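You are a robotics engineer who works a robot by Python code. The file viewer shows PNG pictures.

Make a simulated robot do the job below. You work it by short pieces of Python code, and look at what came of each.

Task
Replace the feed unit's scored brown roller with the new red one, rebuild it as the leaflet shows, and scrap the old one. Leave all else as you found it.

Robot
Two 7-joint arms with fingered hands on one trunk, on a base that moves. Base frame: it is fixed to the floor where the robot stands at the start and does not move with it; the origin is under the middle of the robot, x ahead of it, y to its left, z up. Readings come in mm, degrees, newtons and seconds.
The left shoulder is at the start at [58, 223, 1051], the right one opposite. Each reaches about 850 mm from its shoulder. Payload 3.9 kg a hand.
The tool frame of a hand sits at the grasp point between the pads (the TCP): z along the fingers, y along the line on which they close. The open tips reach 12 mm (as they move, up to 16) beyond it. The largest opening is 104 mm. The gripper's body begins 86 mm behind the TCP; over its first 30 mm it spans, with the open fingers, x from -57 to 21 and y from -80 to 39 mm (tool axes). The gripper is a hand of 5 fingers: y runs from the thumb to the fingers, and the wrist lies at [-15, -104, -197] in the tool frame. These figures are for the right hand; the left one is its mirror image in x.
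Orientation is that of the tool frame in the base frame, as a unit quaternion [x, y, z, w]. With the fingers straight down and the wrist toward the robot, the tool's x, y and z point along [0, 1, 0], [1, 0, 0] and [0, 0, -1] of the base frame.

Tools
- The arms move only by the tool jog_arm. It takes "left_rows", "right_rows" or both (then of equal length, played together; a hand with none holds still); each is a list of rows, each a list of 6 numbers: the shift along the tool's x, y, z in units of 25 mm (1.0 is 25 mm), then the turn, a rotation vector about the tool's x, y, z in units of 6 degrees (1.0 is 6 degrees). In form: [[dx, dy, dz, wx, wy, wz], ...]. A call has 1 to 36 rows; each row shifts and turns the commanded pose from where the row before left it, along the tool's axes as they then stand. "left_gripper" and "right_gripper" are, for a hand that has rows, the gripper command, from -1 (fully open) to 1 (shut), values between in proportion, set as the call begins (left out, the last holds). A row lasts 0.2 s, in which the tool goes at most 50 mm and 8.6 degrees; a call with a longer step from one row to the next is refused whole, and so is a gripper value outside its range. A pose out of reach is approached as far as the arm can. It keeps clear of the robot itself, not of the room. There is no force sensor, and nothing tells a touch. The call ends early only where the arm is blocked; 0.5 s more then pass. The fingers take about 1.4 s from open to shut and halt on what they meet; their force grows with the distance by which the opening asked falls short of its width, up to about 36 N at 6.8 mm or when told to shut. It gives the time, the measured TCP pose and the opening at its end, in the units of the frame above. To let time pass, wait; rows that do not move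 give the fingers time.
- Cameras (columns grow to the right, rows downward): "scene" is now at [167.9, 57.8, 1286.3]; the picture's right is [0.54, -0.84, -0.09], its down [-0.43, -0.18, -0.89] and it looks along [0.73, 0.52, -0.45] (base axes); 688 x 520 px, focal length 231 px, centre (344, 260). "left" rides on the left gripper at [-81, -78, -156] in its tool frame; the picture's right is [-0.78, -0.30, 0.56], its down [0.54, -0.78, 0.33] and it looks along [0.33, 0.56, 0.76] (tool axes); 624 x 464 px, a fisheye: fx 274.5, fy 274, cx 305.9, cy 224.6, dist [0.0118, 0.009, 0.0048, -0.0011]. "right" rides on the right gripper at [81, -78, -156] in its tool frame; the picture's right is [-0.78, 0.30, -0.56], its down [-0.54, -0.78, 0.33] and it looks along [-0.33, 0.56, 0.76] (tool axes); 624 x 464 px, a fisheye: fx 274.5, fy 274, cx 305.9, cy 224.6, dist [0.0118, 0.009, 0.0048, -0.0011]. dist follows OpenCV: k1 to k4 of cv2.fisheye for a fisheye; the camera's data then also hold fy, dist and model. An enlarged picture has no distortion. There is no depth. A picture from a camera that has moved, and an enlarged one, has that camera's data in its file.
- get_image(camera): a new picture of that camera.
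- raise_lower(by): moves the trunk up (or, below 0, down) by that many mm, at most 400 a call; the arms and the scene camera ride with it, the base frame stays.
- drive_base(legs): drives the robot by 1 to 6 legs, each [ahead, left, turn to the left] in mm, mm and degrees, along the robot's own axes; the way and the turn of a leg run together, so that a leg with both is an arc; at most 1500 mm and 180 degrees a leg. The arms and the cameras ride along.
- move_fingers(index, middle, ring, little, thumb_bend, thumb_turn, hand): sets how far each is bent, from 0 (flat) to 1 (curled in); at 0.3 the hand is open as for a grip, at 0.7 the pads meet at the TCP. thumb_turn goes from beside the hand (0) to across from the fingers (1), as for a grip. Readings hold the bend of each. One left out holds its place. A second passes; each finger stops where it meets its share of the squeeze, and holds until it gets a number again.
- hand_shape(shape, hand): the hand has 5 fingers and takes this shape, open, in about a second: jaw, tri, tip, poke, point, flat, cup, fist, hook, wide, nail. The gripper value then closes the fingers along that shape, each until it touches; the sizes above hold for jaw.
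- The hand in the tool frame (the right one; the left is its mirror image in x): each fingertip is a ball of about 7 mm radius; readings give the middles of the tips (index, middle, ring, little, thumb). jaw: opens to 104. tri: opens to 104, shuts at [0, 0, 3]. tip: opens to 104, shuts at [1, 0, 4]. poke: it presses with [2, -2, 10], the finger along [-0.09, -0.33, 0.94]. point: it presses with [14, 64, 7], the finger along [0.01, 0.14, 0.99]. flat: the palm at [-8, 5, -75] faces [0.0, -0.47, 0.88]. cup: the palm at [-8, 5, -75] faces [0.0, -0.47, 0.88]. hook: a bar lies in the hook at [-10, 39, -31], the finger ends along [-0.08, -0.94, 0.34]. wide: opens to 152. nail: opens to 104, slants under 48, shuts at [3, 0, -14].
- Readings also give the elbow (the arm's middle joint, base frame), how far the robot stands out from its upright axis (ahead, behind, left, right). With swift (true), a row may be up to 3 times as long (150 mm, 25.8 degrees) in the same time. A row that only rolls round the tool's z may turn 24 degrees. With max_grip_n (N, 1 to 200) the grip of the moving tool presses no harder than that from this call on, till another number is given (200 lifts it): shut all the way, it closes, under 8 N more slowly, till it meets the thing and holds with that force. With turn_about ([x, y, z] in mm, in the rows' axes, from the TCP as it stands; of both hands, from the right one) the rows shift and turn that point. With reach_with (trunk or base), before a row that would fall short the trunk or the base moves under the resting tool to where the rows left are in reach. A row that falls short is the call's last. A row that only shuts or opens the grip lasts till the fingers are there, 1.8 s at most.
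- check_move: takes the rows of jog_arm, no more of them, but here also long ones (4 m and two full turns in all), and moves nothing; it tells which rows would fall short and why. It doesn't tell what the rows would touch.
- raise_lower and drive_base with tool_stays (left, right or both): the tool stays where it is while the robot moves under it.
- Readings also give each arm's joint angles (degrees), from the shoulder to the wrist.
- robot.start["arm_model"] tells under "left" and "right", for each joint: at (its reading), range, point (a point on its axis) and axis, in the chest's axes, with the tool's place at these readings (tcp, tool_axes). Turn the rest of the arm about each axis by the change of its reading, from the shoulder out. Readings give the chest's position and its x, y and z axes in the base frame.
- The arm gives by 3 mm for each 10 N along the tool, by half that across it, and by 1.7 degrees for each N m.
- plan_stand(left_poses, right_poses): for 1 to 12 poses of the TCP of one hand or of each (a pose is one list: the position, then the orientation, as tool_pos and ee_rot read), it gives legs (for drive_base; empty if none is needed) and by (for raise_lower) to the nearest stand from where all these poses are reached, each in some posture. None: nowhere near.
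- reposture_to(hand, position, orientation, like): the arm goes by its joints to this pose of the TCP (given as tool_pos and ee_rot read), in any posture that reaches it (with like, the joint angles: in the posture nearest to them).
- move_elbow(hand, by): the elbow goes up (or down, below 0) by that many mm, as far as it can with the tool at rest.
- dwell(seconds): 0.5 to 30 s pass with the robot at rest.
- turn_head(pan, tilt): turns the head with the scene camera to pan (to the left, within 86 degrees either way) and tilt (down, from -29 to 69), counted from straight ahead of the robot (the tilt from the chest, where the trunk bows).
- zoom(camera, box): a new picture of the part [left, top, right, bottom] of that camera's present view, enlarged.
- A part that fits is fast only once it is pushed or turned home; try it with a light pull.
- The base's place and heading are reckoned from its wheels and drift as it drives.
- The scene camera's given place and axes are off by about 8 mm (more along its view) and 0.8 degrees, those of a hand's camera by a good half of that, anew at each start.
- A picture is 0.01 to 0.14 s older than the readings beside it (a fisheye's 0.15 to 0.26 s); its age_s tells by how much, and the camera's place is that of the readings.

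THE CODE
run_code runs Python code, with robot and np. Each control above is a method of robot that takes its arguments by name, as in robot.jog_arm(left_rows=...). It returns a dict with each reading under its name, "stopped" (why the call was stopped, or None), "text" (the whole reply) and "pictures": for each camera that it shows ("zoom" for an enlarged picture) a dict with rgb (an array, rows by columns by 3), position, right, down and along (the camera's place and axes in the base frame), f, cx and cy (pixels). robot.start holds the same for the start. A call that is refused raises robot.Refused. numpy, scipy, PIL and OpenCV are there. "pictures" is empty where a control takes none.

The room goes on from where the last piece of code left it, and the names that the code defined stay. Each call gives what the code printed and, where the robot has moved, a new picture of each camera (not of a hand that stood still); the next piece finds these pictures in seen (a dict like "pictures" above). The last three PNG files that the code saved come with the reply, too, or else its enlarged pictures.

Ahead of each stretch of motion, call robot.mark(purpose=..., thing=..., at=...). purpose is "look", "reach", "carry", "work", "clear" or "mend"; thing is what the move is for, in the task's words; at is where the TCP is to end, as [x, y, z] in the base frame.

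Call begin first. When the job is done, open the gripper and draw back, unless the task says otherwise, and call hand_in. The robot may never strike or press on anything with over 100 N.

Request:
begin()

```text
The code runs in /workdir/runs/start0.
t: 0.0
left_tool_pos: [553.2, 224.2, 1023.2]
left_ee_rot: [0.706, 0.708, -0.001, -0.001]
left_finger_gap: 103.5
left_shape: jaw
left_bend: [0.3, 0.3, 0.3, 0.3, 0.3, 0.97]
left_fingertips: [[-5.8, 58.2, 2.9], [10.8, 59.2, 2.8], [28.6, 59.9, -0.2], [43.2, 56.6, -18.4], [0.2, -59.3, 2.5]]
left_joint angles: [104.8, 48.1, -64.8, 102.9, 69.9, -94.9, 49.3]
left_elbow: [287.2, 455.6, 1080.6]
right_tool_pos: [435.9, 38.6, 1024.6]
right_ee_rot: [0.708, 0.706, -0.001, -0.001]
right_finger_gap: 103.5
right_shape: jaw
right_bend: [0.3, 0.3, 0.3, 0.3, 0.3, 0.97]
right_fingertips: [[5.9, 58.2, 3.3], [-11.3, 59.5, 3.9], [-27.7, 58.3, -0.5], [-43.9, 57.1, -18.8], [0.0, -58.7, 1.9]]
right_joint angles: [127.1, 13.5, -84.8, 107.9, -98.0, 95.6, -86.4]
right_elbow: [342.0, -280.1, 1201.7]
trunk travel left (down, up): [-175.0, 216.0]
robot x, y, heading: [0.6, 5.9, 0.3]
stands out: [628.0, 423.0, 533.0, 334.0]
chest position: [21.4, 1.5, 1056.2]
chest axes: [[0.9857, -0.0002, -0.1687], [0.0, 1.0, -0.0013], [0.1687, 0.0012, 0.9857]]
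head pan, tilt: [33.0, 18.8]
at 0 s; pictures: scene, right, left
```

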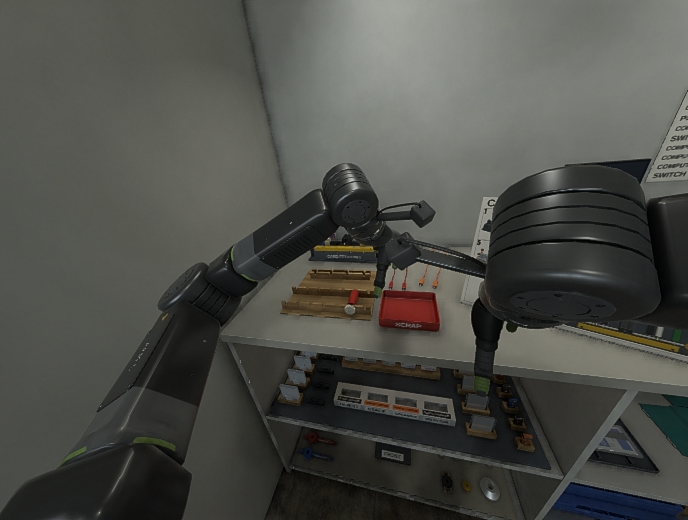

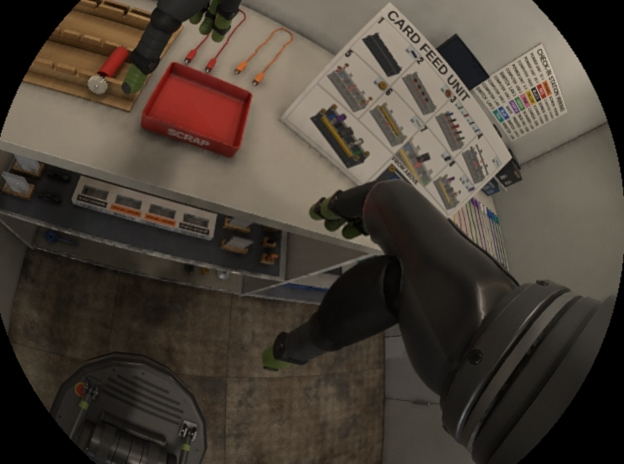

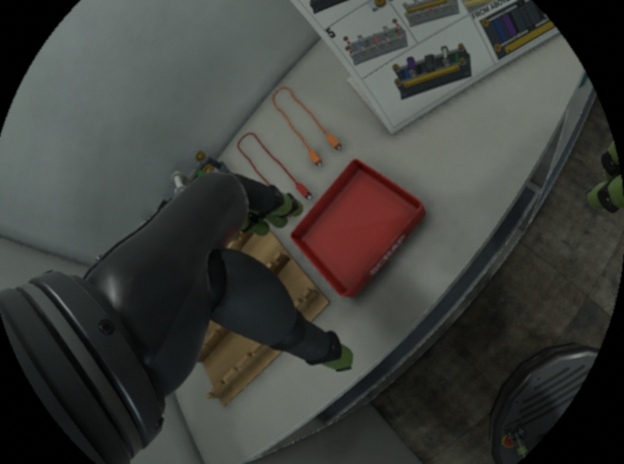

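```python
import numpy as np, cv2
from PIL import Image
print(robot.start.keys())
for k,v in robot.start['pictures'].items():
    print(k,{a:b for a,b in v.items() if a!='rgb'})
print(robot.start['arm_model'])
z=robot.zoom(camera='right',box=[270,0,520,230])
Image.fromarray(z['pictures']['zoom']['rgb']).save('a.png')
z=robot.zoom(camera='scene',box=[270,220,450,340])
Image.fromarray(z['pictures']['zoom']['rgb']).save('b.png')
print({a:b for a,b in z['pictures']['zoom'].items() if a!='rgb'}, z['pictures']['zoom']['rgb'].shape)
```

```text
dict_keys(['stopped', 'text', 't', 'left_tool_pos', 'left_ee_rot', 'left_finger_gap', 'left_shape', 'left_bend', 'left_fingertips', 'left_joint angles', 'left_elbow', 'right_tool_pos', 'right_ee_rot', 'right_finger_gap', 'right_shape', 'right_bend', 'right_fingertips', 'right_joint angles', 'right_elbow', 'trunk travel left (down, up)', 'robot x, y, heading', 'stands out', 'chest position', 'chest axes', 'head pan, tilt', 'pictures', 'arm_model'])
scene {'position': array([ 167.9,   57.8, 1286.3]), 'right': array([ 0.5369, -0.8387, -0.0908]), 'down': array([-0.4265, -0.177 , -0.887 ]), 'along': array([ 0.7279,  0.515 , -0.4528]), 'f': 230.8, 'cx': 344.0, 'cy': 260.0, 'age_s': 0.035}
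right {'position': array([ 357.2,  119.2, 1180.2]), 'right': array([ 0.2983, -0.7757,  0.5562]), 'down': array([-0.7769, -0.5359, -0.3307]), 'along': array([ 0.5545, -0.3335, -0.7624]), 'f': 274.5, 'cx': 305.9, 'cy': 224.6, 'fy': 274.0, 'dist': array([ 0.0118,  0.009 ,  0.0048, -0.0011]), 'model': 'fisheye', 'age_s': 0.179}
left {'position': array([ 473.9,  144.3, 1179.9]), 'right': array([-0.2952, -0.7778, -0.5549]), 'down': array([-0.7786,  0.5324, -0.3321]), 'along': array([ 0.5537,  0.334 , -0.7628]), 'f': 274.5, 'cx': 305.9, 'cy': 224.6, 'fy': 274.0, 'dist': array([ 0.0118,  0.009 ,  0.0048, -0.0011]), 'model': 'fisheye', 'age_s': 0.169}
{'left': {'at': [104.8, 48.06, -64.76, 102.86, 69.93, -94.91, 49.34], 'range': [[-66.0, 170.0], [-23.0, 147.0], [-147.0, 147.0], [2.0, 144.0], [-164.0, 164.0], [-115.0, 115.0], [-172.0, 172.0]], 'point': [[37.6, 152.2, 0.5], [37.6, 221.7, 0.6], [101.1, 294.8, 17.6], [259.9, 453.3, 69.0], [312.0, 392.0, 126.4], [390.8, 236.6, 235.7], [430.9, 236.7, 198.0]], 'axis': [[0.0002, -1.0, -0.0012], [-0.2575, -0.0013, 0.9663], [-0.6457, -0.7437, -0.173], [0.5394, -0.2839, -0.7927], [-0.3832, 0.7555, -0.5314], [-0.5191, -0.652, -0.5527], [-0.7284, -0.0009, 0.6852]], 'slides': [False, False, False, False, False, False, False], 'tcp': [527.2, 221.8, 58.9], 'tool_axes': [[-0.001, 1.0, 0.0002], [0.9856, 0.001, 0.1693], [0.1693, 0.0004, -0.9856]]}, 'right': {'at': [127.06, 13.52, -84.82, 107.91, -97.97, 95.56, -86.43], 'range': [[-66.0, 170.0], [-23.0, 147.0], [-147.0, 147.0], [2.0, 144.0], [-164.0, 164.0], [-115.0, 115.0], [-172.0, 172.0]], 'point': [[37.7, -154.9, 0.2], [37.7, -224.4, 0.1], [113.8, -247.4, 57.8], [294.1, -281.8, 196.8], [298.6, -184.2, 211.5], [275.2, 20.0, 216.2], [315.2, 20.1, 178.5]], 'axis': [[0.0002, -1.0, -0.0012], [0.6044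, 0.0011, -0.7967], [0.7746, -0.2344, 0.5874], [-0.6188, -0.089, 0.7805], [-0.1139, 0.9932, 0.0229], [-0.684, -0.0616, -0.7269], [0.7282, 0.0018, -0.6853]], 'slides': [False, False, False, False, False, False, False], 'tcp': [411.5, 35.5, 39.5], 'tool_axes': [[-0.0009, 1.0, 0.0016], [0.9856, 0.0006, 0.1691], [0.1691, 0.0018, -0.9856]]}}
{'position': array([ 167.9,   57.8, 1286.3]), 'right': array([ 0.5369, -0.8387, -0.0908]), 'down': array([-0.4265, -0.177 , -0.887 ]), 'along': array([ 0.7279,  0.515 , -0.4528]), 'f': 882.3, 'cx': 282.8, 'cy': 183.6, 'age_s': 0.035} (520, 688, 3)
at 0 s; pictures: a.png, b.png
```

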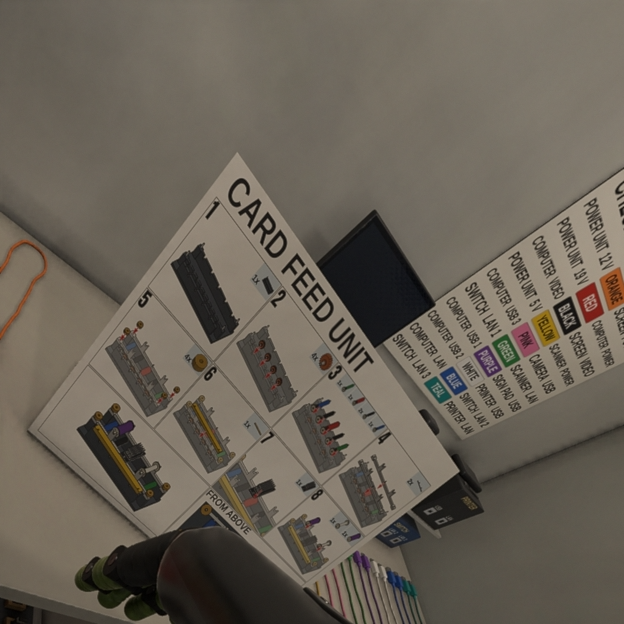

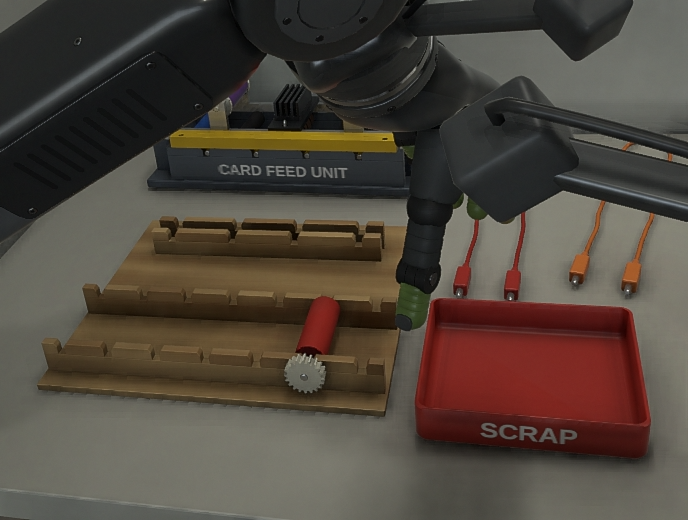

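```python
def Z(cam,box,name):
    z=robot.zoom(camera=cam,box=box)['pictures']['zoom']
    Image.fromarray(z['rgb']).save(name)
    return z
Z('right',[345,25,425,105],'a.png');Z('right',[320,55,400,135],'b.png');Z('right',[300,95,380,175],'c.png')
```

```text
at 0 s; pictures: a.png, b.png, c.png
```

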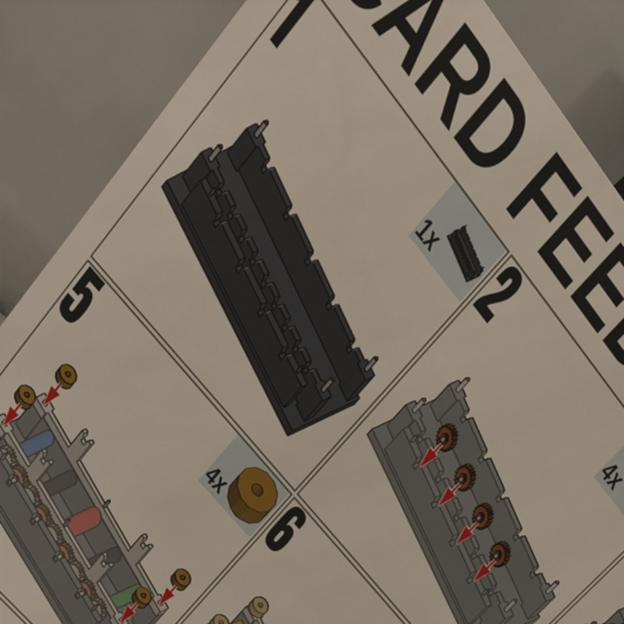

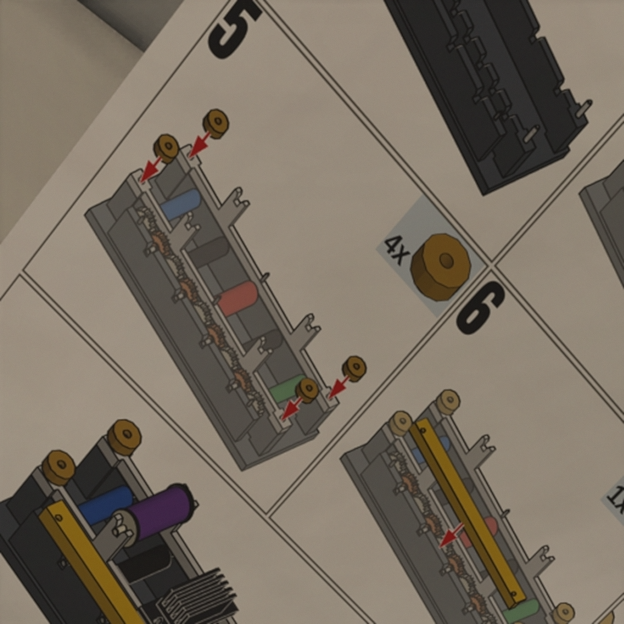

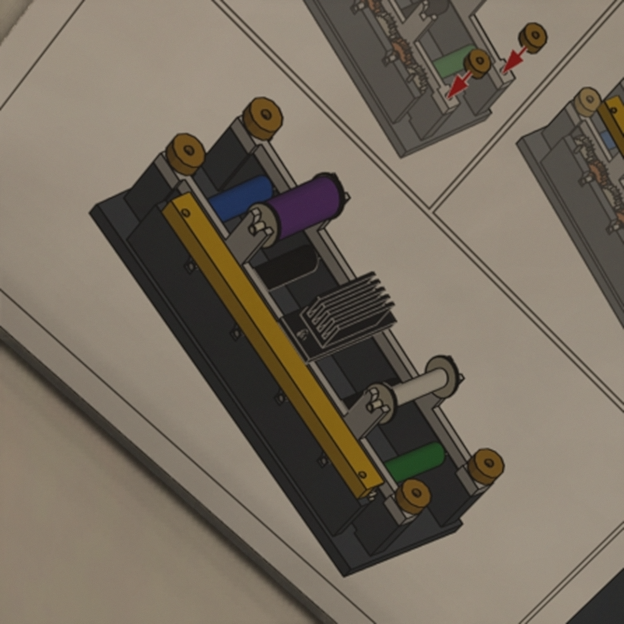

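```python
Z('right',[390,60,470,140],'a.png');Z('right',[425,100,505,180],'b.png');Z('right',[385,130,475,220],'c.png')
```

```text
at 0 s; pictures: a.png, b.png, c.png
```

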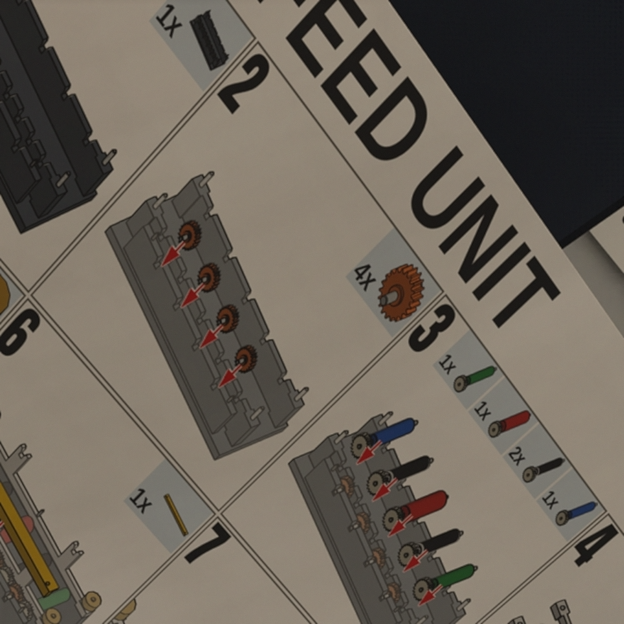

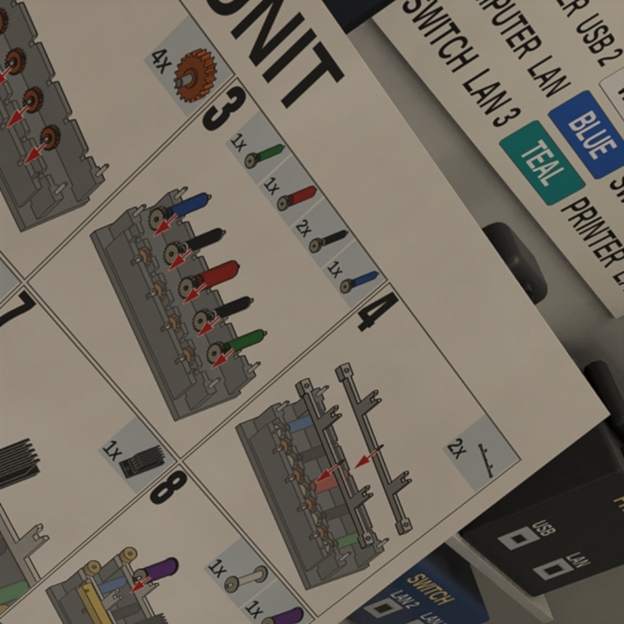

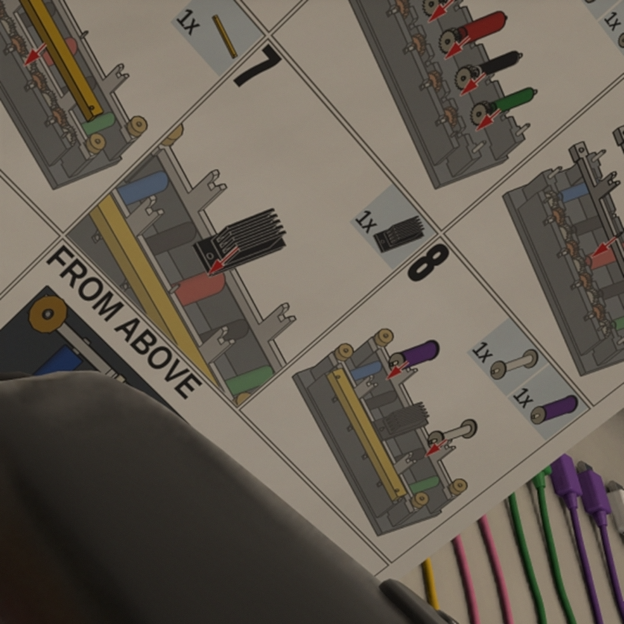

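```python
Z('left',[380,0,570,110],'a.png');Z('left',[130,120,270,260],'b.png');Z('scene',[290,215,400,295],'c.png')
```

```text
at 0 s; pictures: a.png, b.png, c.png
```

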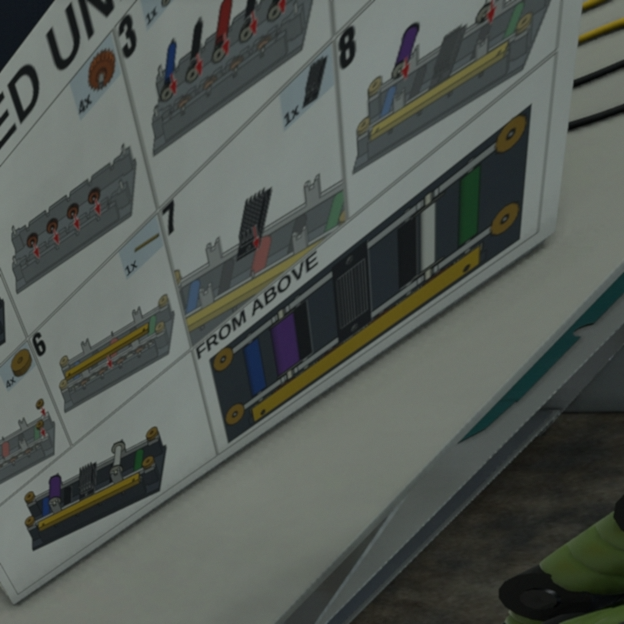

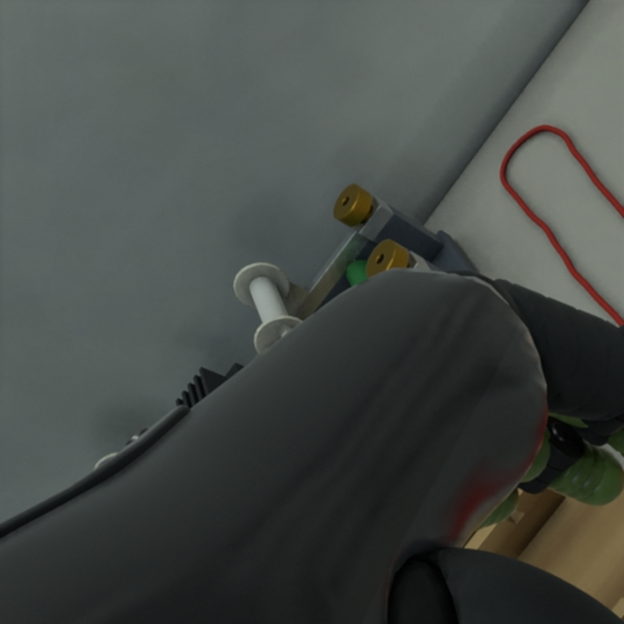

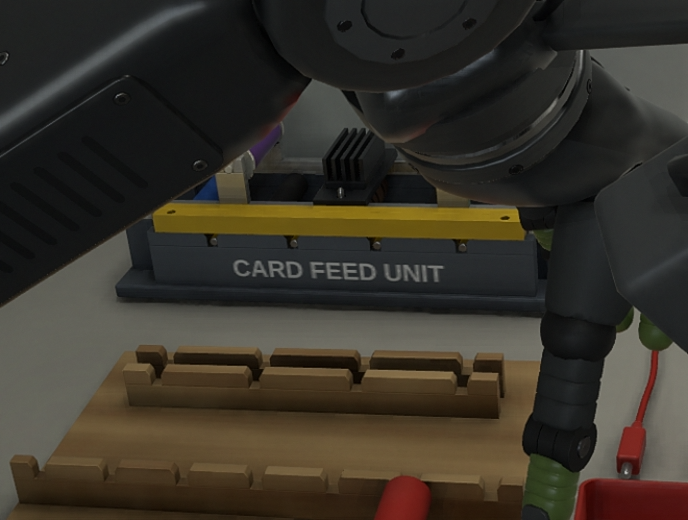

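```python
from scipy.spatial.transform import Rotation as Rot
np.set_printoptions(precision=1,suppress=True,linewidth=150)
def ray(p,u,v):
    if p.get('model')=='fisheye':
        K=np.array([[p['f'],0,p['cx']],[0,p['fy'],p['cy']],[0,0,1.]])
        x,y=cv2.fisheye.undistortPoints(np.array([[[u,v]]],float),K,np.array(p['dist'],float))[0,0]
    else:
        x=(u-p['cx'])/p['f']; y=(v-p['cy'])/p.get('fy',p['f'])
    d=np.array(p['right'])*x+np.array(p['down'])*y+np.array(p['along'])
    return np.array(p['position'],float),d/np.linalg.norm(d)
def proj(p,P):
    P=np.atleast_2d(np.array(P,float))-p['position']
    c=np.stack([P@p['right'],P@p['down'],P@p['along']],1)
    if p.get('model')=='fisheye':
        r=np.hypot(c[:,0],c[:,1]); th=np.arctan2(r,c[:,2]); k=p['dist']
        td=th*(1+k[0]*th**2+k[1]*th**4+k[2]*th**6+k[3]*th**8)
        return np.stack([p['cx']+p['f']*td*c[:,0]/r,p['cy']+p['fy']*td*c[:,1]/r],1)
    return np.stack([p['cx']+p['f']*c[:,0]/c[:,2],p['cy']+p.get('fy',p['f'])*c[:,1]/c[:,2]],1)
def tri(*obs):
    A=np.zeros((3,3));b=np.zeros(3);rs=[]
    for p,u,v in obs:
        o,d=ray(p,u,v);M=np.eye(3)-np.outer(d,d);A+=M;b+=M@o;rs.append((o,M))
    X=np.linalg.solve(A,b)
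    return X,np.array([np.linalg.norm(M@(X-o)) for o,M in rs])
def onz(p,u,v,z):
    o,d=ray(p,u,v);return o+d*(z-o[2])/d[2]
zr=Z('right',[40,20,270,190],'a.png');zl=Z('left',[180,140,440,420],'b.png');zs=Z('scene',[270,220,450,340],'c.png')
```

```text
at 0 s; pictures: a.png, b.png, c.png
```

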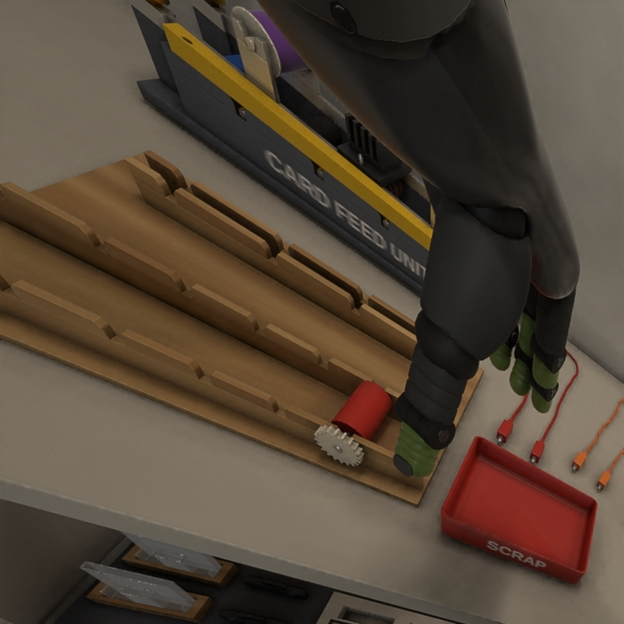

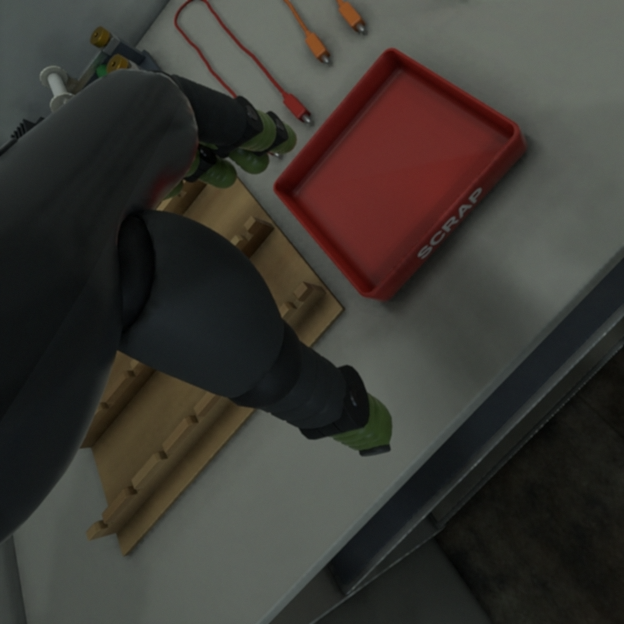

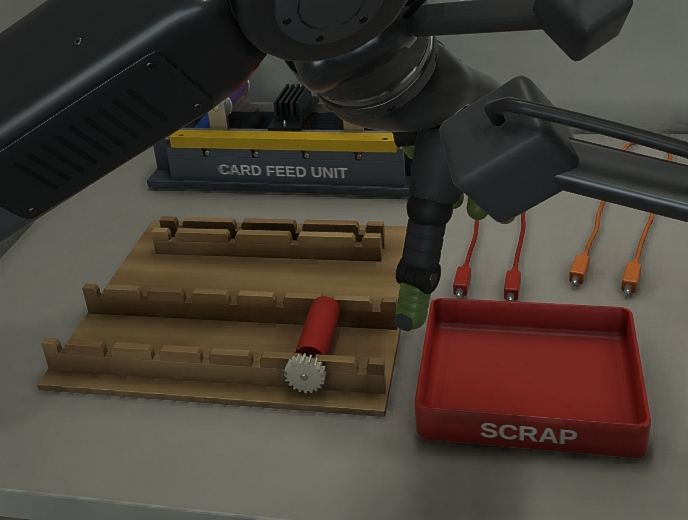

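```python
print('rack FR corner',tri((zr,417,503),(zl,343,309),(zs,385,412)))
print('rack FL corner',tri((zl,125,553),(zs,38,386)))
print('tray top BL',tri((zr,479,438),(zl,275,187),(zs,433,299)))
print('tray top BR',tri((zr,598,503),(zl,392,48),(zs,633,307)))
print('red gear',tri((zr,337,447),(zs,304,376)))
print('unit base FL',tri((zr,138,86),(zs,147,183)))
print('guard hole L',tri((zr,186,42),(zs,181,135)))
print('rack BR',tri((zr,483,371),(zs,408,226)))
print('plug',tri((zr,533,461),(zl,309,121),(zs,511,298)))
```

```text
rack FR corner (array([574.9, 285.3, 870.7]), array([3. , 2.3, 4.3]))
rack FL corner (array([488.7, 530.8, 868.6]), array([3.3, 3.3]))
tray top BL (array([678.6, 294.2, 893.4]), array([3.1, 2. , 2.8]))
tray top BR (array([726.4, 162. , 892.7]), array([4.2, 2.7, 5.8]))
red gear (array([545.4, 324.8, 909.9]), array([1.8, 1.8]))
unit base FL (array([744. , 632.2, 897. ]), array([1.5, 1.5]))
guard hole L (array([762.2, 593.8, 946.6]), array([0.4, 0.4]))
rack BR (array([816.7, 377.7, 863.3]), array([2.2, 2.2]))
plug (array([730.2, 253.1, 873.8]), array([3.8, 2.4, 4.7]))
at 0 s; pictures: none, as the robot has not moved
```

```python
S=robot.start['pictures']['scene']
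a=np.radians(19.5);U=np.array([np.cos(a),np.sin(a),0]);V=np.array([-np.sin(a),np.cos(a),0])
def uv(P):return np.array([P@U,P@V,P[2]])
for n,(x,y) in dict(FLcorner=(221,335),edge=(630,383),edge2=(420,359),back=(440,246),back2=(465,247)).items(): print(n,uv(onz(S,x,y,866)))
for n,(x,y) in dict(floorwall=(268,512),floorcorner=(287,470),).items(): print(n,uv(onz(S,x,y,0)))
for n,(x,y) in dict(ubFL=(147,190),ubFR=(404,199),rackFL=(38,389),rackFR=(385,414),rackBR=(408,226),rackBL=(152,220),trayFL=(417,447),trayFR=(647,458)).items(): print(n,uv(onz(zs,x,y,866)))
R0=robot.start['pictures']['right']
for n,(x,y) in dict(leafL=(281,121),).items(): print(n,uv(onz(R0,x,y,866)))
for n,(x,y) in dict(b1=(52,400),b2=(110,354),b3=(170,376),b4=(205,430)).items(): print(n,onz(R0,x,y,250),onz(R0,x,y,150))
z1=Z('scene',[150,200,420,520],'a.png')
z2=Z('scene',[400,60,688,440],'b.png')
```

```text
FLcorner [534.2 454.4 866. ]
edge [ 539.  -395.3  866. ]
edge2 [535.3 -44.1 866. ]
back [1120.7 -155.   866. ]
back2 [1113.1 -248.4  866. ]
floorwall [436.5 493.1   0. ]
floorcorner [575.3 476.3   0. ]
ubFL [951.5 368.1 866. ]
ubFR [947.8  93.6 866. ]
rackFL [633.6 333.7 866. ]
rackFR [639.5  73.3 866. ]
rackBR [895.3  84.2 866. ]
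rackBL [888.9 338.7 866. ]
trayFL [611.3  48.8 866. ]
trayFR [620.8 -92.3 866. ]
leafL [ 730.9 -155.   866. ]
b1 [  2.7 260.6 250. ] [-35.4 275.8 150. ]
b2 [227.9 157.4 250. ] [214.  161.5 150. ]
b3 [252.8 -40.3 250. ] [241.6 -57.5 150. ]
b4 [ 122.  -215.1  250. ] [  96.7 -251.1  150. ]
at 0 s; pictures: a.png, b.png
```

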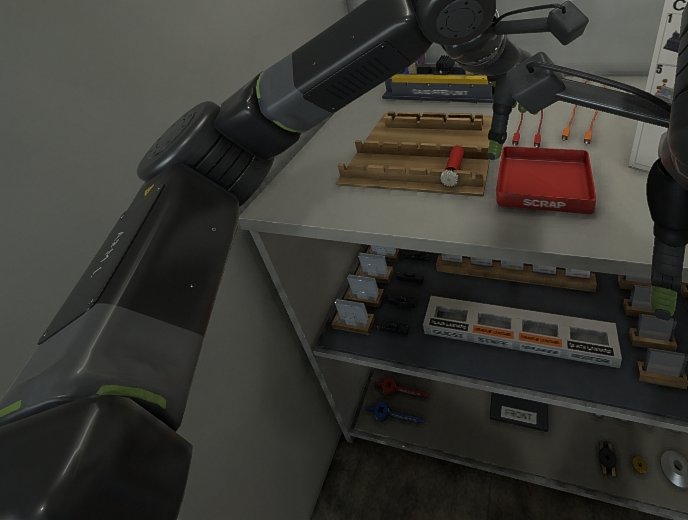

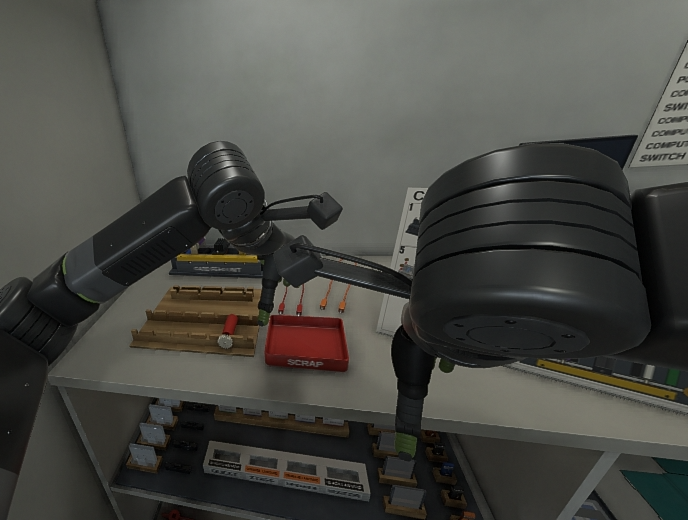

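```python
A0=19.5
def B(u,v,z): return U*u+V*v+np.array([0,0,z])
def Rdown(yaw,tilt=0):
    # yaw: direction of tool y measured from bench u (deg, ccw)
    t=np.radians(A0+yaw); y=np.array([np.cos(t),np.sin(t),0]); z=np.array([0,0,-1.]); x=np.cross(y,z)
    return np.stack([x,y,z],1)
def pose(u,v,z,yaw): return list(B(u,v,z))+list(Rot.from_matrix(Rdown(yaw)).as_quat())
rp=[pose(1010,300,960,90),pose(1010,165,960,90),pose(1010,230,920,90),pose(1040,355,950,45),pose(1040,105,950,45),pose(1040,230,940,0),pose(970,230,940,0),pose(690,110,905,90),pose(690,300,905,90),pose(680,-20,930,90)]
r=robot.plan_stand(right_poses=rp);print(r['text'])
lp=[pose(1010,300,960,-90),pose(1010,165,960,-90),pose(1010,230,920,-90),pose(1040,355,950,0),pose(1040,105,950,0),pose(1040,230,940,0),pose(970,230,940,0),pose(690,110,905,-90),pose(690,300,905,-90),pose(680,-20,930,-90)]
r=robot.plan_stand(left_poses=lp);print(r['text'])
r=robot.check_move(right_rows=[[0,4,0,0,0,0]]);print(r)
z=Z('right',[30,330,230,464],'a.png')
```

```text
legs: [[225.0, 150.0, 0.0], [0.0, 0.0, 90.0]]
by: -100.0
legs: None
by: None
{'stopped': None, 'text': 'every row is in reach\nright fingertips at the last pose, as now bent (base frame): [[592.0, 43.0, 1023.0], [593.0, 26.0, 1022.0], [593.0, 9.0, 1026.0], [591.0, -6.0, 1045.0], [475.0, 37.0, 1024.0]]', 'every row is in reach': '', 'right fingertips at the last pose, as now bent (base frame)': [[592.0, 43.0, 1023.0], [593.0, 26.0, 1022.0], [593.0, 9.0, 1026.0], [591.0, -6.0, 1045.0], [475.0, 37.0, 1024.0]], 'pictures': {}}
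at 0 s; pictures: scene, a.png
```

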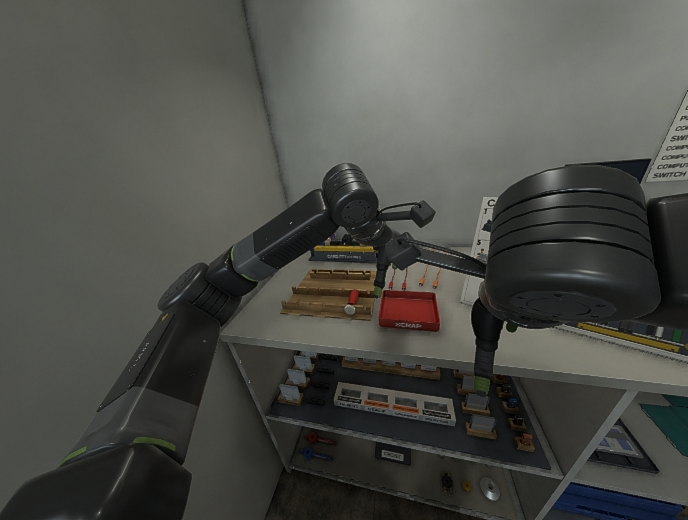

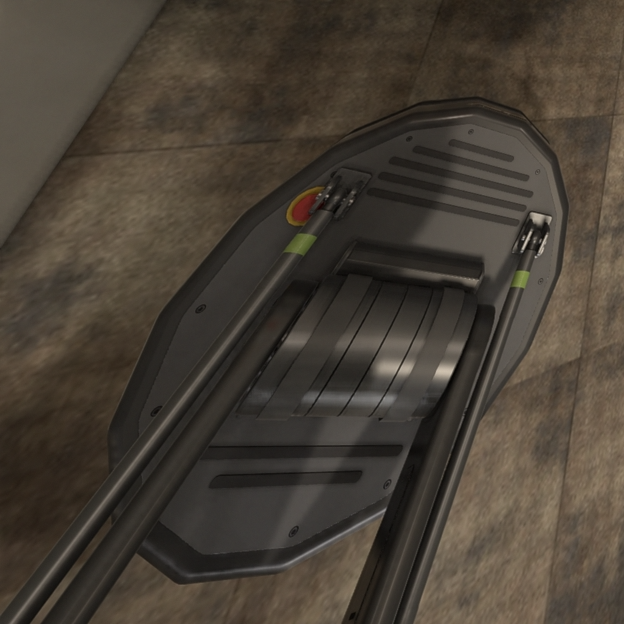

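```python
pts=[(180,582),(108,450),(160,315),(240,220),(335,145),(410,102),(475,97),(530,118),(550,145),(568,205),(555,290),(485,420),(280,572)]
for zz in (150,250):
    print(zz,[tuple(np.round(onz(z,x,y,zz)[:2])) for x,y in pts])
print('floor wall',[uv(onz(z,x,y,0)) for x,y in [(165,0),(0,250)]])
L0=robot.start['pictures']['left']
zl2=Z('left',[470,320,624,464],'a.png')
AM=robot.start['arm_model']
def fk(side,q):
    m=AM[side];T=np.eye(4);pts=[];axs=[]
    for i in range(7):
        p=np.array(m['point'][i]);ax=np.array(m['axis'][i]);ax=ax/np.linalg.norm(ax)
        pts.append(T[:3,:3]@p+T[:3,3]);axs.append(T[:3,:3]@ax)
        Rm=Rot.from_rotvec(ax*np.radians(q[i]-m['at'][i])).as_matrix()
        Ti=np.eye(4);Ti[:3,:3]=Rm;Ti[:3,3]=p-Rm@p
        T=T@Ti
    return T[:3,:3]@np.array(m['tcp'])+T[:3,3], T[:3,:3]@np.array(m['tool_axes']).T, np.array(pts),np.array(axs)
for s in ('left','right'):
    p,Rr,pts_,_=fk(s,robot.start[s+'_joint angles'])
    C=np.array(robot.start['chest axes']).T;c=np.array(robot.start['chest position'])
    print(C@p+c,(C@pts_.T).T+c)
    print(fk(s,[0,0,0,0,0,0,0])[:3])
```

```text
150 [(np.float64(-305.0), np.float64(45.0)), (np.float64(-202.0), np.float64(212.0)), (np.float64(-85.0), np.float64(268.0)), (np.float64(21.0), np.float64(267.0)), (np.float64(135.0), np.float64(226.0)), (np.float64(225.0), np.float64(166.0)), (np.float64(266.0), np.float64(63.0)), (np.float64(261.0), np.float64(-67.0)), (np.float64(225.0), np.float64(-139.0)), (np.float64(133.0), np.float64(-239.0)), (np.float64(-0.0), np.float64(-289.0)), (np.float64(-171.0), np.float64(-258.0)), (np.float64(-306.0), np.float64(-63.0))]
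250 [(np.float64(-241.0), np.float64(53.0)), (np.float64(-147.0), np.float64(203.0)), (np.float64(-42.0), np.float64(253.0)), (np.float64(54.0), np.float64(253.0)), (np.float64(156.0), np.float64(216.0)), (np.float64(238.0), np.float64(161.0)), (np.float64(275.0), np.float64(68.0)), (np.float64(271.0), np.float64(-49.0)), (np.float64(238.0), np.float64(-114.0)), (np.float64(155.0), np.float64(-205.0)), (np.float64(35.0), np.float64(-249.0)), (np.float64(-120.0), np.float64(-221.0)), (np.float64(-241.0), np.float64(-45.0))]
floor wall [array([444.2, 524.6,   0. ]), array([ 77.3, 520.2,   0. ])]
[ 550.9  223.6 1024.8] [[  58.5  153.7 1050.2]
 [  58.6  223.2 1050.2]
 [ 124.   296.3 1056.1]
 [ 289.1  455.  1079.8]
 [ 350.1  393.7 1127.6]
 [ 446.3  238.4 1222.1]
 [ 479.5  238.5 1178.2]]
(array([   3.9,  207.7, -850.1]), array([[-0. ,  0.8, -0.6],
       [ 1. ,  0. ,  0. ],
       [ 0. , -0.6, -0.8]]), array([[  37.6,  152.2,    0.5],
       [  37.6,  221.7,    0.6],
       [  37.8,  221.8,  -97.7],
       [  58.2,  222.1, -327. ],
       [  38.4,  222.2, -423.8],
       [  38.8,  222.5, -629.5],
       [  38.9,  222.6, -684.6]]))
[ 433.7   37.  1026.1] [[  58.6 -153.4 1050.2]
 [  58.6 -222.9 1050.2]
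 [ 143.3 -245.8 1094.4]
 [ 344.4 -280.  1201.2]
 [ 351.3 -182.4 1214.8]
 [ 328.9   21.8 1223.1]
 [ 362.1   21.8 1179.3]]
(array([   4.5, -208.3, -850.3]), array([[-0. ,  0.8, -0.6],
       [ 1. ,  0. ,  0. ],
       [ 0. , -0.6, -0.8]]), array([[  37.7, -154.9,    0.2],
       [  37.7, -224.4,    0.1],
       [  37.9, -224.3,  -98.1],
       [  58.4, -224. , -327.4],
       [  38.7, -223.9, -424.2],
       [  39.2, -223.6, -629.8],
       [  39.3, -223.6, -684.8]]))
at 0 s; pictures: a.png
```

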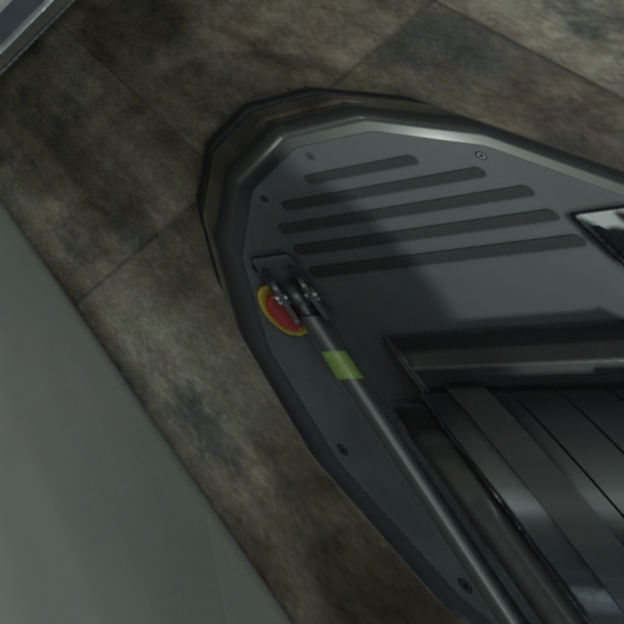

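```python
last=robot.start
def cur(side='right'):
    return np.array(last[side+'_tool_pos']),Rot.from_quat(last[side+'_ee_rot']).as_matrix()
def row_to(p0,R0_,p1,R1):
    return list(R0_.T@(p1-p0)/25)+list(np.degrees(Rot.from_matrix(R0_.T@R1).as_rotvec())/6)
p0,R0_=cur()
for x in (740,770,800,830,860,890,920,960):
    r=robot.check_move(right_rows=[row_to(p0,R0_,np.array([x,-223,950.]),R0_)])
    print(x,r['text'].split('right fingertips')[0])
```

```text
740 every row is in reach

770 every row is in reach

800 right hand would fall short: row 1 (row 1: joint 7 at its end (1 is at the shoulder); short by 17.0 mm and 0.0 degrees; the last pose is in reach with the trunk moved by -100.0 mm; with reach_with the robot looks for a place from which the rows are in reach)

830 right hand would fall short: row 1 (row 1: joint 7 at its end (1 is at the shoulder); short by 53.0 mm and 0.0 degrees; no clear posture reaches the last pose from here; it does with the base 100.0 mm ahead and 0.0 to the left; it does with the tool turned by [0.0, -30.0, 0.0] degrees about the base axes; with reach_with the robot looks for a place from which the rows are in reach)

860 right hand would fall short: row 1 (row 1: joint 7 at its end (1 is at the shoulder); short by 88.0 mm and 0.0 degrees; no clear posture reaches the last pose from here; it does with the base 200.0 mm ahead and 0.0 to the left; with reach_with the robot looks for a place from which the rows are in reach)

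890 right hand would fall short: row 1 (row 1: the arm is stretched; short by 125.0 mm and 0.0 degrees; no clear posture reaches the last pose from here; it does with the base 200.0 mm ahead and 0.0 to the left; with reach_with the robot looks for a place from which the rows are in reach)

920 right hand would fall short: row 1 (row 1: the arm is stretched; short by 159.0 mm and 0.0 degrees; no clear posture reaches the last pose from here; it does with the base 200.0 mm ahead and 0.0 to the left; with reach_with the robot looks for a place from which the rows are in reach)

960 right hand would fall short: row 1 (row 1: the arm is stretched; short by 205.0 mm and 0.0 degrees; no clear posture reaches the last pose from here; it does with the base 300.0 mm ahead and 0.0 to the left; with reach_with the robot looks for a place from which the rows are in reach)
at 0 s; pictures: scene
```

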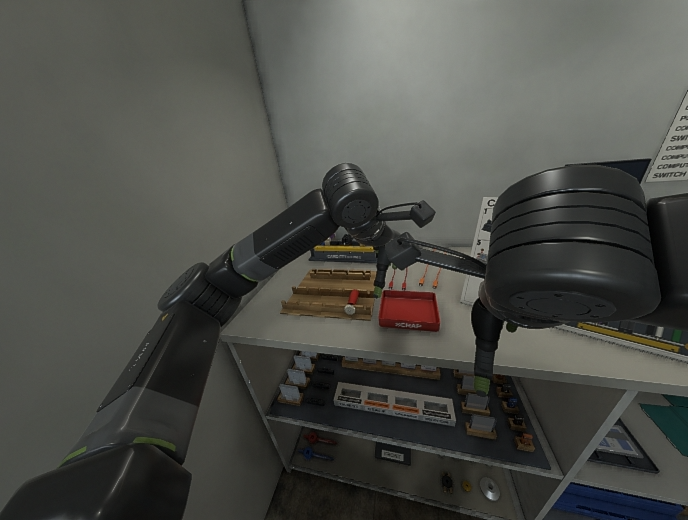

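```python
zl3=Z('left',[130,120,270,260],'a.png')
for zz in (935,945,955):
    print(zz,[uv(onz(zl3,x,y,zz)) for x,y in [(347,200),(381,258),(258,283),(275,333)]])
print(uv(onz(zl3,441,232,875)),[uv(onz(zl3,x,y,866)) for x,y in [(590,0),(425,225)]])
zr3=Z('right',[60,0,180,120],'b.png')
```

```text
935 [array([1060.6,   82.7,  935. ]), array([986.6,  86. , 935. ]), array([1092.6,  161.9,  935. ]), array([1034.6,  166.4,  935. ])]
945 [array([1037.5,   78.4,  945. ]), array([966.5,  81.6, 945. ]), array([1068.2,  154.4,  945. ]), array([1012.6,  158.7,  945. ])]
955 [array([1014.4,   74.1,  955. ]), array([946.4,  77.2, 955. ]), array([1043.8,  146.9,  955. ]), array([990.6, 151. , 955. ])]
[1064.6   69.1  875. ] [array([1106. , -103.4,  866. ]), array([1103.6,   77.3,  866. ])]
at 0 s; pictures: a.png, b.png
```

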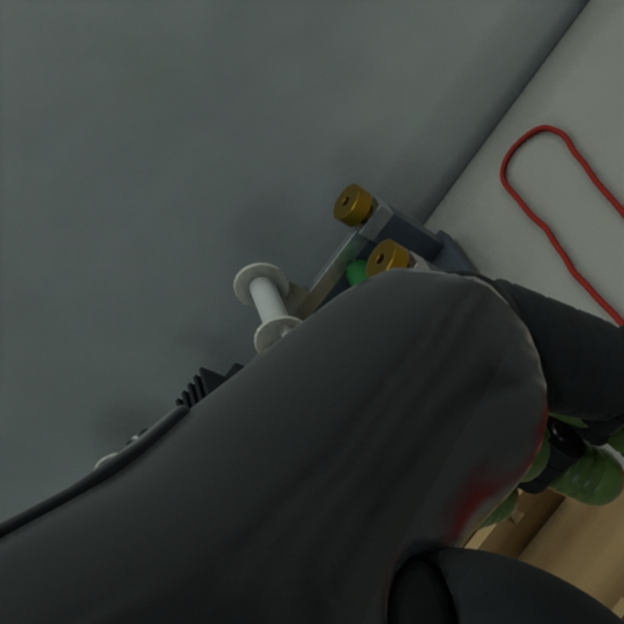

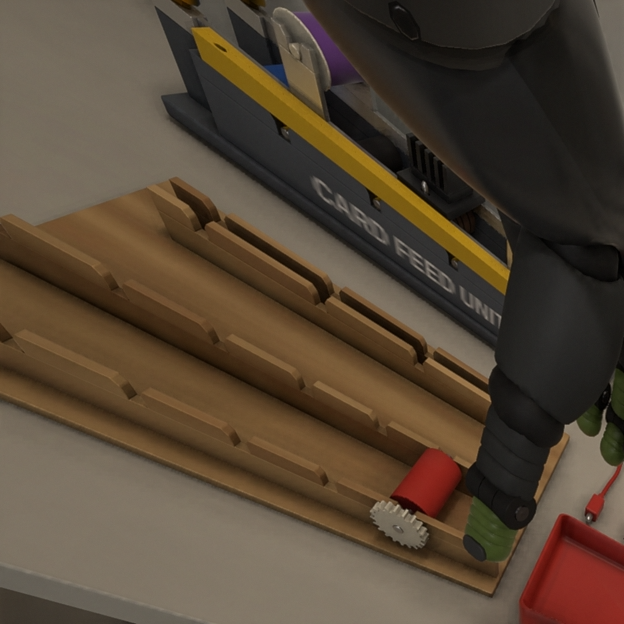

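```python
from scipy.optimize import least_squares
def chest_of(uc,vc,h,x=21.4,zc=1056.2,tilt=9.7):
    t=np.radians(A0+h);Rz=Rot.from_euler('z',t).as_matrix()
    return B(uc,vc,0)+Rz@np.array([x,0,zc]), Rz@Rot.from_euler('y',np.radians(tilt)).as_matrix()
def ik(side,c,C,P,Rm,q0,w=0.0,qref=None):
    rng=np.array(AM[side]['range']);Pc=C.T@(P-c);Rc=C.T@Rm
    qref=np.array(q0 if qref is None else qref,float)
    def f(q):
        p,Rr,_,_=fk(side,q)
        return np.r_[p-Pc,200*Rot.from_matrix(Rc.T@Rr).as_rotvec(),(w+1e-4)*(q-qref)]
    s=least_squares(f,np.clip(q0,rng[:,0]+.5,rng[:,1]-.5),bounds=(rng[:,0],rng[:,1]),max_nfev=60)
    return s.x,np.linalg.norm(s.fun[:6])
def margins(side,q):
    rng=np.array(AM[side]['range']);return np.minimum(q-rng[:,0],rng[:,1]-q)
def sols(side,c,C,P,Rm,n=25,seed=0):
    rs=np.random.RandomState(seed);rng=np.array(AM[side]['range']);out=[]
    for i in range(n):
        q,e=ik(side,c,C,P,Rm,rs.uniform(rng[:,0],rng[:,1]))
        if e<1:
            el=uv(C@fk(side,q)[2][3]+c);out.append((q,el,margins(side,q).min()))
    return out
import time
t0=time.time()
c,C=chest_of(255,130,60)
for nm,(u,v,z_,yw) in dict(purple=(1016,295,960,90),bar=(1052,225,935,0),rack=(690,120,905,90),park=(780,220,890,0),scrap=(680,-20,930,45)).items():
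    o=sols('right',c,C,B(u,v,z_),Rdown(yw),n=20)
    print(nm)
    for q,el,m in sorted(o,key=lambda t:-t[2])[:7]: print('  ',q.round(),el.round(),round(m))
print(time.time()-t0)
```

```text
purple
   [-29. 115.  27.  56. -36.  67. 123.] [ 785.   13. 1153.] 32
   [101.  72. -68.  56. -77.  84. 134.] [ 803.   17. 1060.] 31
   [-33. 113.  36.  56. 138. -69. -55.] [ 789.    9. 1140.] 26
   [135.  25. 121.  56.  73.  82.  79.] [ 733.  201. 1210.] 26
   [ 82.  67. -33.  56.  87. -93. -45.] [ 805.   40. 1024.] 22
   [ 79.  65. -26.  56.  82. -96. -45.] [ 804.   48. 1015.] 19
   [ 77.  62. -19.  56.  77. -98. -45.] [ 804.   57. 1007.] 17
bar
   [-16. 104.  26.  84.  70. -73.  65.] [ 779.  -42. 1122.] 42
   [-26. 101.  40.  84.  66. -77.  63.] [ 783.  -43. 1102.] 38
   [-27. 101.  42.  84.  65. -78.  63.] [ 783.  -43. 1100.] 37
   [ 89.   8.  62.  84. -59. -83. -23.] [ 694.  311. 1000.] 31
   [  -7.  120.   -2.   84.  -94.   57. -112.] [ 758.  -17. 1199.] 27
   [127.   5. 107.  84.  78.  42. 150.] [ 664.  297. 1194.] 22
   [100.   4.  75.  84. 108.  72. 152.] [ 679.  328. 1057.] 20
rack
   [ 143.    3.   92.  143. -108.  -91. -170.] [ 632.  256. 1272.] 1
   [-63.  44.  98. 143. -68.  77. 159.] [ 583. -236.  986.] 1
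   [ 84. 142. -72. 143. -56.  53. 145.] [ 550. -244. 1121.] 1
   [168.   6. 101. 143.  63.  66.  21.] [ 589.  148. 1349.] 1
   [156.   4.  97. 143.  68.  77.  15.] [ 609.  204. 1319.] 1
   [129.   3.  87. 143.  74. 104.   6.] [ 654.  293. 1213.] 1
   [ -20.   44.   81.  143.  105. -108.  -11.] [ 634. -145.  855.] 1
park
   [  59.  -18.   40.  142.  -61. -110.  -29.] [525. 328. 855.] 2
   [  57.  -16.   38.  142.  -60. -113.  -27.] [533. 320. 846.] 2
   [  -8.   89.   28.  142. -119.  109.  -76.] [ 771.  -80. 1048.] 2
   [  -1.   89.   21.  142. -119.  109.  -76.] [ 772.  -79. 1046.] 2
   [  10.  132.  -11.  142. -108.   66.  -58.] [ 702.  -39. 1265.] 2
   [ 62. -21.  42. 142. 117. 106. 149.] [513. 341. 871.] 2
   [ 57. -16.  38. 142. 120. 113. 153.] [533. 319. 845.] 2
scrap
   [ 161.   19.   60.  144. -112.  -80. -156.] [ 653.  124. 1322.] 0
   [ 136.   33.   59.  144. -106. -107. -166.] [ 749.  153. 1216.] 0
   [169.  15.  61. 144.  65.  72.  27.] [ 615.  105. 1346.] 0
   [135.  33.  59. 144.  74. 108.  14.] [ 751.  153. 1212.] 0
   [130.  35.  60. 144.  74. 113.  12.] [ 763.  153. 1190.] 0
   [-59.  14. 118. 144. 110. -89.  -6.] [ 412. -236.  946.] 0
   [-50.  19. 120. 144. 108. -99.  -3.] [ 450. -224.  905.] 0
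20.563286304473877
at 0 s; pictures: none, as the robot has not moved
```

```python
zq=Z('right',[270,0,520,230],'a.png'); zs2=Z('scene',[400,60,688,440],'b.png')
print('leaf TL',uv(tri((zq,238,153),(zs2,408,188))[0]),'leaf BL',uv(tri((zq,28,430),(zs2,377,333))[0]))
def rotm(a,t):
    K=np.array([[0,-a[2],a[1]],[a[2],0,-a[0]],[-a[1],a[0],0]]);return np.eye(3)+np.sin(t)*K+(1-np.cos(t))*K@K
_M={s:dict(p=np.array(AM[s]['point']),a=np.array(AM[s]['axis'])/np.linalg.norm(AM[s]['axis'],axis=1)[:,None],at=np.array(AM[s]['at']),rng=np.array(AM[s]['range']),tcp=np.array(AM[s]['tcp']),R=Rot.from_matrix(np.array(AM[s]['tool_axes']).T).as_matrix()) for s in AM}
def fk(side,q):
    m=_M[side];Rm=np.eye(3);t=np.zeros(3);pts=np.zeros((7,3));axs=np.zeros((7,3));dq=np.radians(np.asarray(q)-m['at'])
    for i in range(7):
        pts[i]=Rm@m['p'][i]+t;axs[i]=Rm@m['a'][i]
        Rm=Rm@rotm(m['a'][i],dq[i]);t=pts[i]-Rm@m['p'][i]
    return Rm@m['tcp']+t,Rm@m['R'],pts,axs
def ik2(side,c,C,P,Rm,q0,it=60,g=0.3):
    rng=_M[side]['rng'];Pc=C.T@(P-c);Rc=C.T@Rm;q=np.array(q0,float)
    for k in range(it):
        p,Rr,pts,axs=fk(side,q)
        e=np.r_[Pc-p,200*Rot.from_matrix(Rc@Rr.T).as_rotvec()]
        J=np.vstack([np.cross(axs,p-pts).T,200*axs.T])*np.pi/180
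        Ji=J.T@np.linalg.inv(J@J.T+0.02*np.eye(6))
        lo=q-rng[:,0]+5;hi=rng[:,1]-q+5
        grad=(30/lo)**2-(30/hi)**2;grad[3]=0
        dq=Ji@e+(np.eye(7)-Ji@J)@np.clip(grad*10*g,-4,4)*(k<it-6)
        dq*=min(1,15/(np.abs(dq).max()+1e-9))
        q=np.clip(q+dq,rng[:,0],rng[:,1])
    return q,np.linalg.norm(e)
need=dict(purple=(1016,295,975,90),white=(1016,155,975,90),roller=(1016,225,915,90),nutBL=(1052,365,945,0),nutFR=(980,85,945,0),bar=(1052,225,935,0),red=(685,123,900,90),slot=(685,207,905,90),park=(780,220,885,0),scrap=(690,-10,920,80))
def evalstand(uc,vc,h,verbose=False,**kw):
    c,C=chest_of(uc,vc,h,**kw);q=np.array([60,70,-30,60,85,-90,-40.]);res=[]
    for nm,(u,v,z_,yw) in need.items():
        q1,e=ik2('right',c,C,B(u,v,z_),Rdown(yw),q,it=40)
        m=margins('right',q1);m[3]=min(144-q1[3],(q1[3]-15)*.6)
        res.append(m.min() if e<2 else -e)
        if verbose:print(nm,q1.round(),uv(C@fk('right',q1)[2][3]+c).round(),round(e,1))
    return np.array(res)
for h in (30,45,60,75):
  for uc in (210,250):
    for vc in (80,130,180):
        r=evalstand(uc,vc,h);print(h,uc,vc,r.round(),round(r.min()))
```

```text
leaf TL [ 895.1 -218.2 1114.1] leaf BL [ 764.4 -166.6  842.5]
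30 210 80 [-82. -43. -44. -84.  25. -19.  23.  31.   6.  18.] -84
30 210 130 [-67. -39. -41. -58.  25.  -0.  21.  26.   6.  20.] -67
30 210 180 [-44. -35. -34. -36.  26.  12.  20.  22.   7.  23.] -44
30 250 80 [-50. -13. -22. -56.  21.  10.  15.  23.   4.  10.] -56
30 250 130 [-35.  -4. -10. -29.  23.  19.  12.  18.   4.  12.] -35
30 250 180 [-21.  -3.  -1.  -7.  24.  25.  11.  14.   4.  16.] -21
45 210 80 [-37.  -8. -12. -34.  22.  18.  13.  19.   3.  12.] -37
45 210 130 [-24.  -5.  -5. -10.  25.  24.  12.  15.   3.  16.] -24
45 210 180 [-14.  -5.   4.  10.  29.  28.  13.  13.   7.  10.] -14
45 250 80 [-4. 17. 15. -7. 19. 24.  5. 11.  1.  5.] -7
45 250 130 [ 9. 18. 19. 14. 23. 24.  4.  7.  1.  9.] 1
45 250 180 [14. 15. 21. 23. 32. 25.  5.  5.  2.  4.] 2
60 210 80 [ -5.  13.  14.   9.  38.  26.   7.  10.   3. -10.] -10
60 210 130 [  7.  12.  16.  19.  30.  27.   8.   8.   9. -32.] -32
60 210 180 [ 11.   8.  17.  25.  25.  30.   3.   8.   5. -51.] -51
60 250 80 [ 18.  19.  26.  22.  33.  22.  -4.   3.  -5. -24.] -24
60 250 130 [ 22.  18.  28.  21.  26.  24.   1.   0.   2. -46.] -46
60 250 180 [ 21.  24.  28.  20.  18.  30. -10.   0. -18. -74.] -74
75 210 80 [  12.   16.   19.   23.   11.   35.  -26.    6.    7. -135.] -135
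75 210 130 [  15.   15.   20.   24.    6.   33.  -63.    0.    3. -207.] -207
75 210 180 [  16.   11.   19.   27.    4.   27. -120.  -35.    1. -239.] -239
75 250 80 [  25.   28.   30.   20.    4.   36.  -35.  -14.    0. -157.] -157
75 250 130 [  27.   26.   30.   21.    0.   28.  -85.  -10.  -36. -244.] -244
75 250 180 [  28.   24.   29.   36.  -24.   21. -154.  -43.  -59. -244.] -244
at 0 s; pictures: a.png, b.png
```

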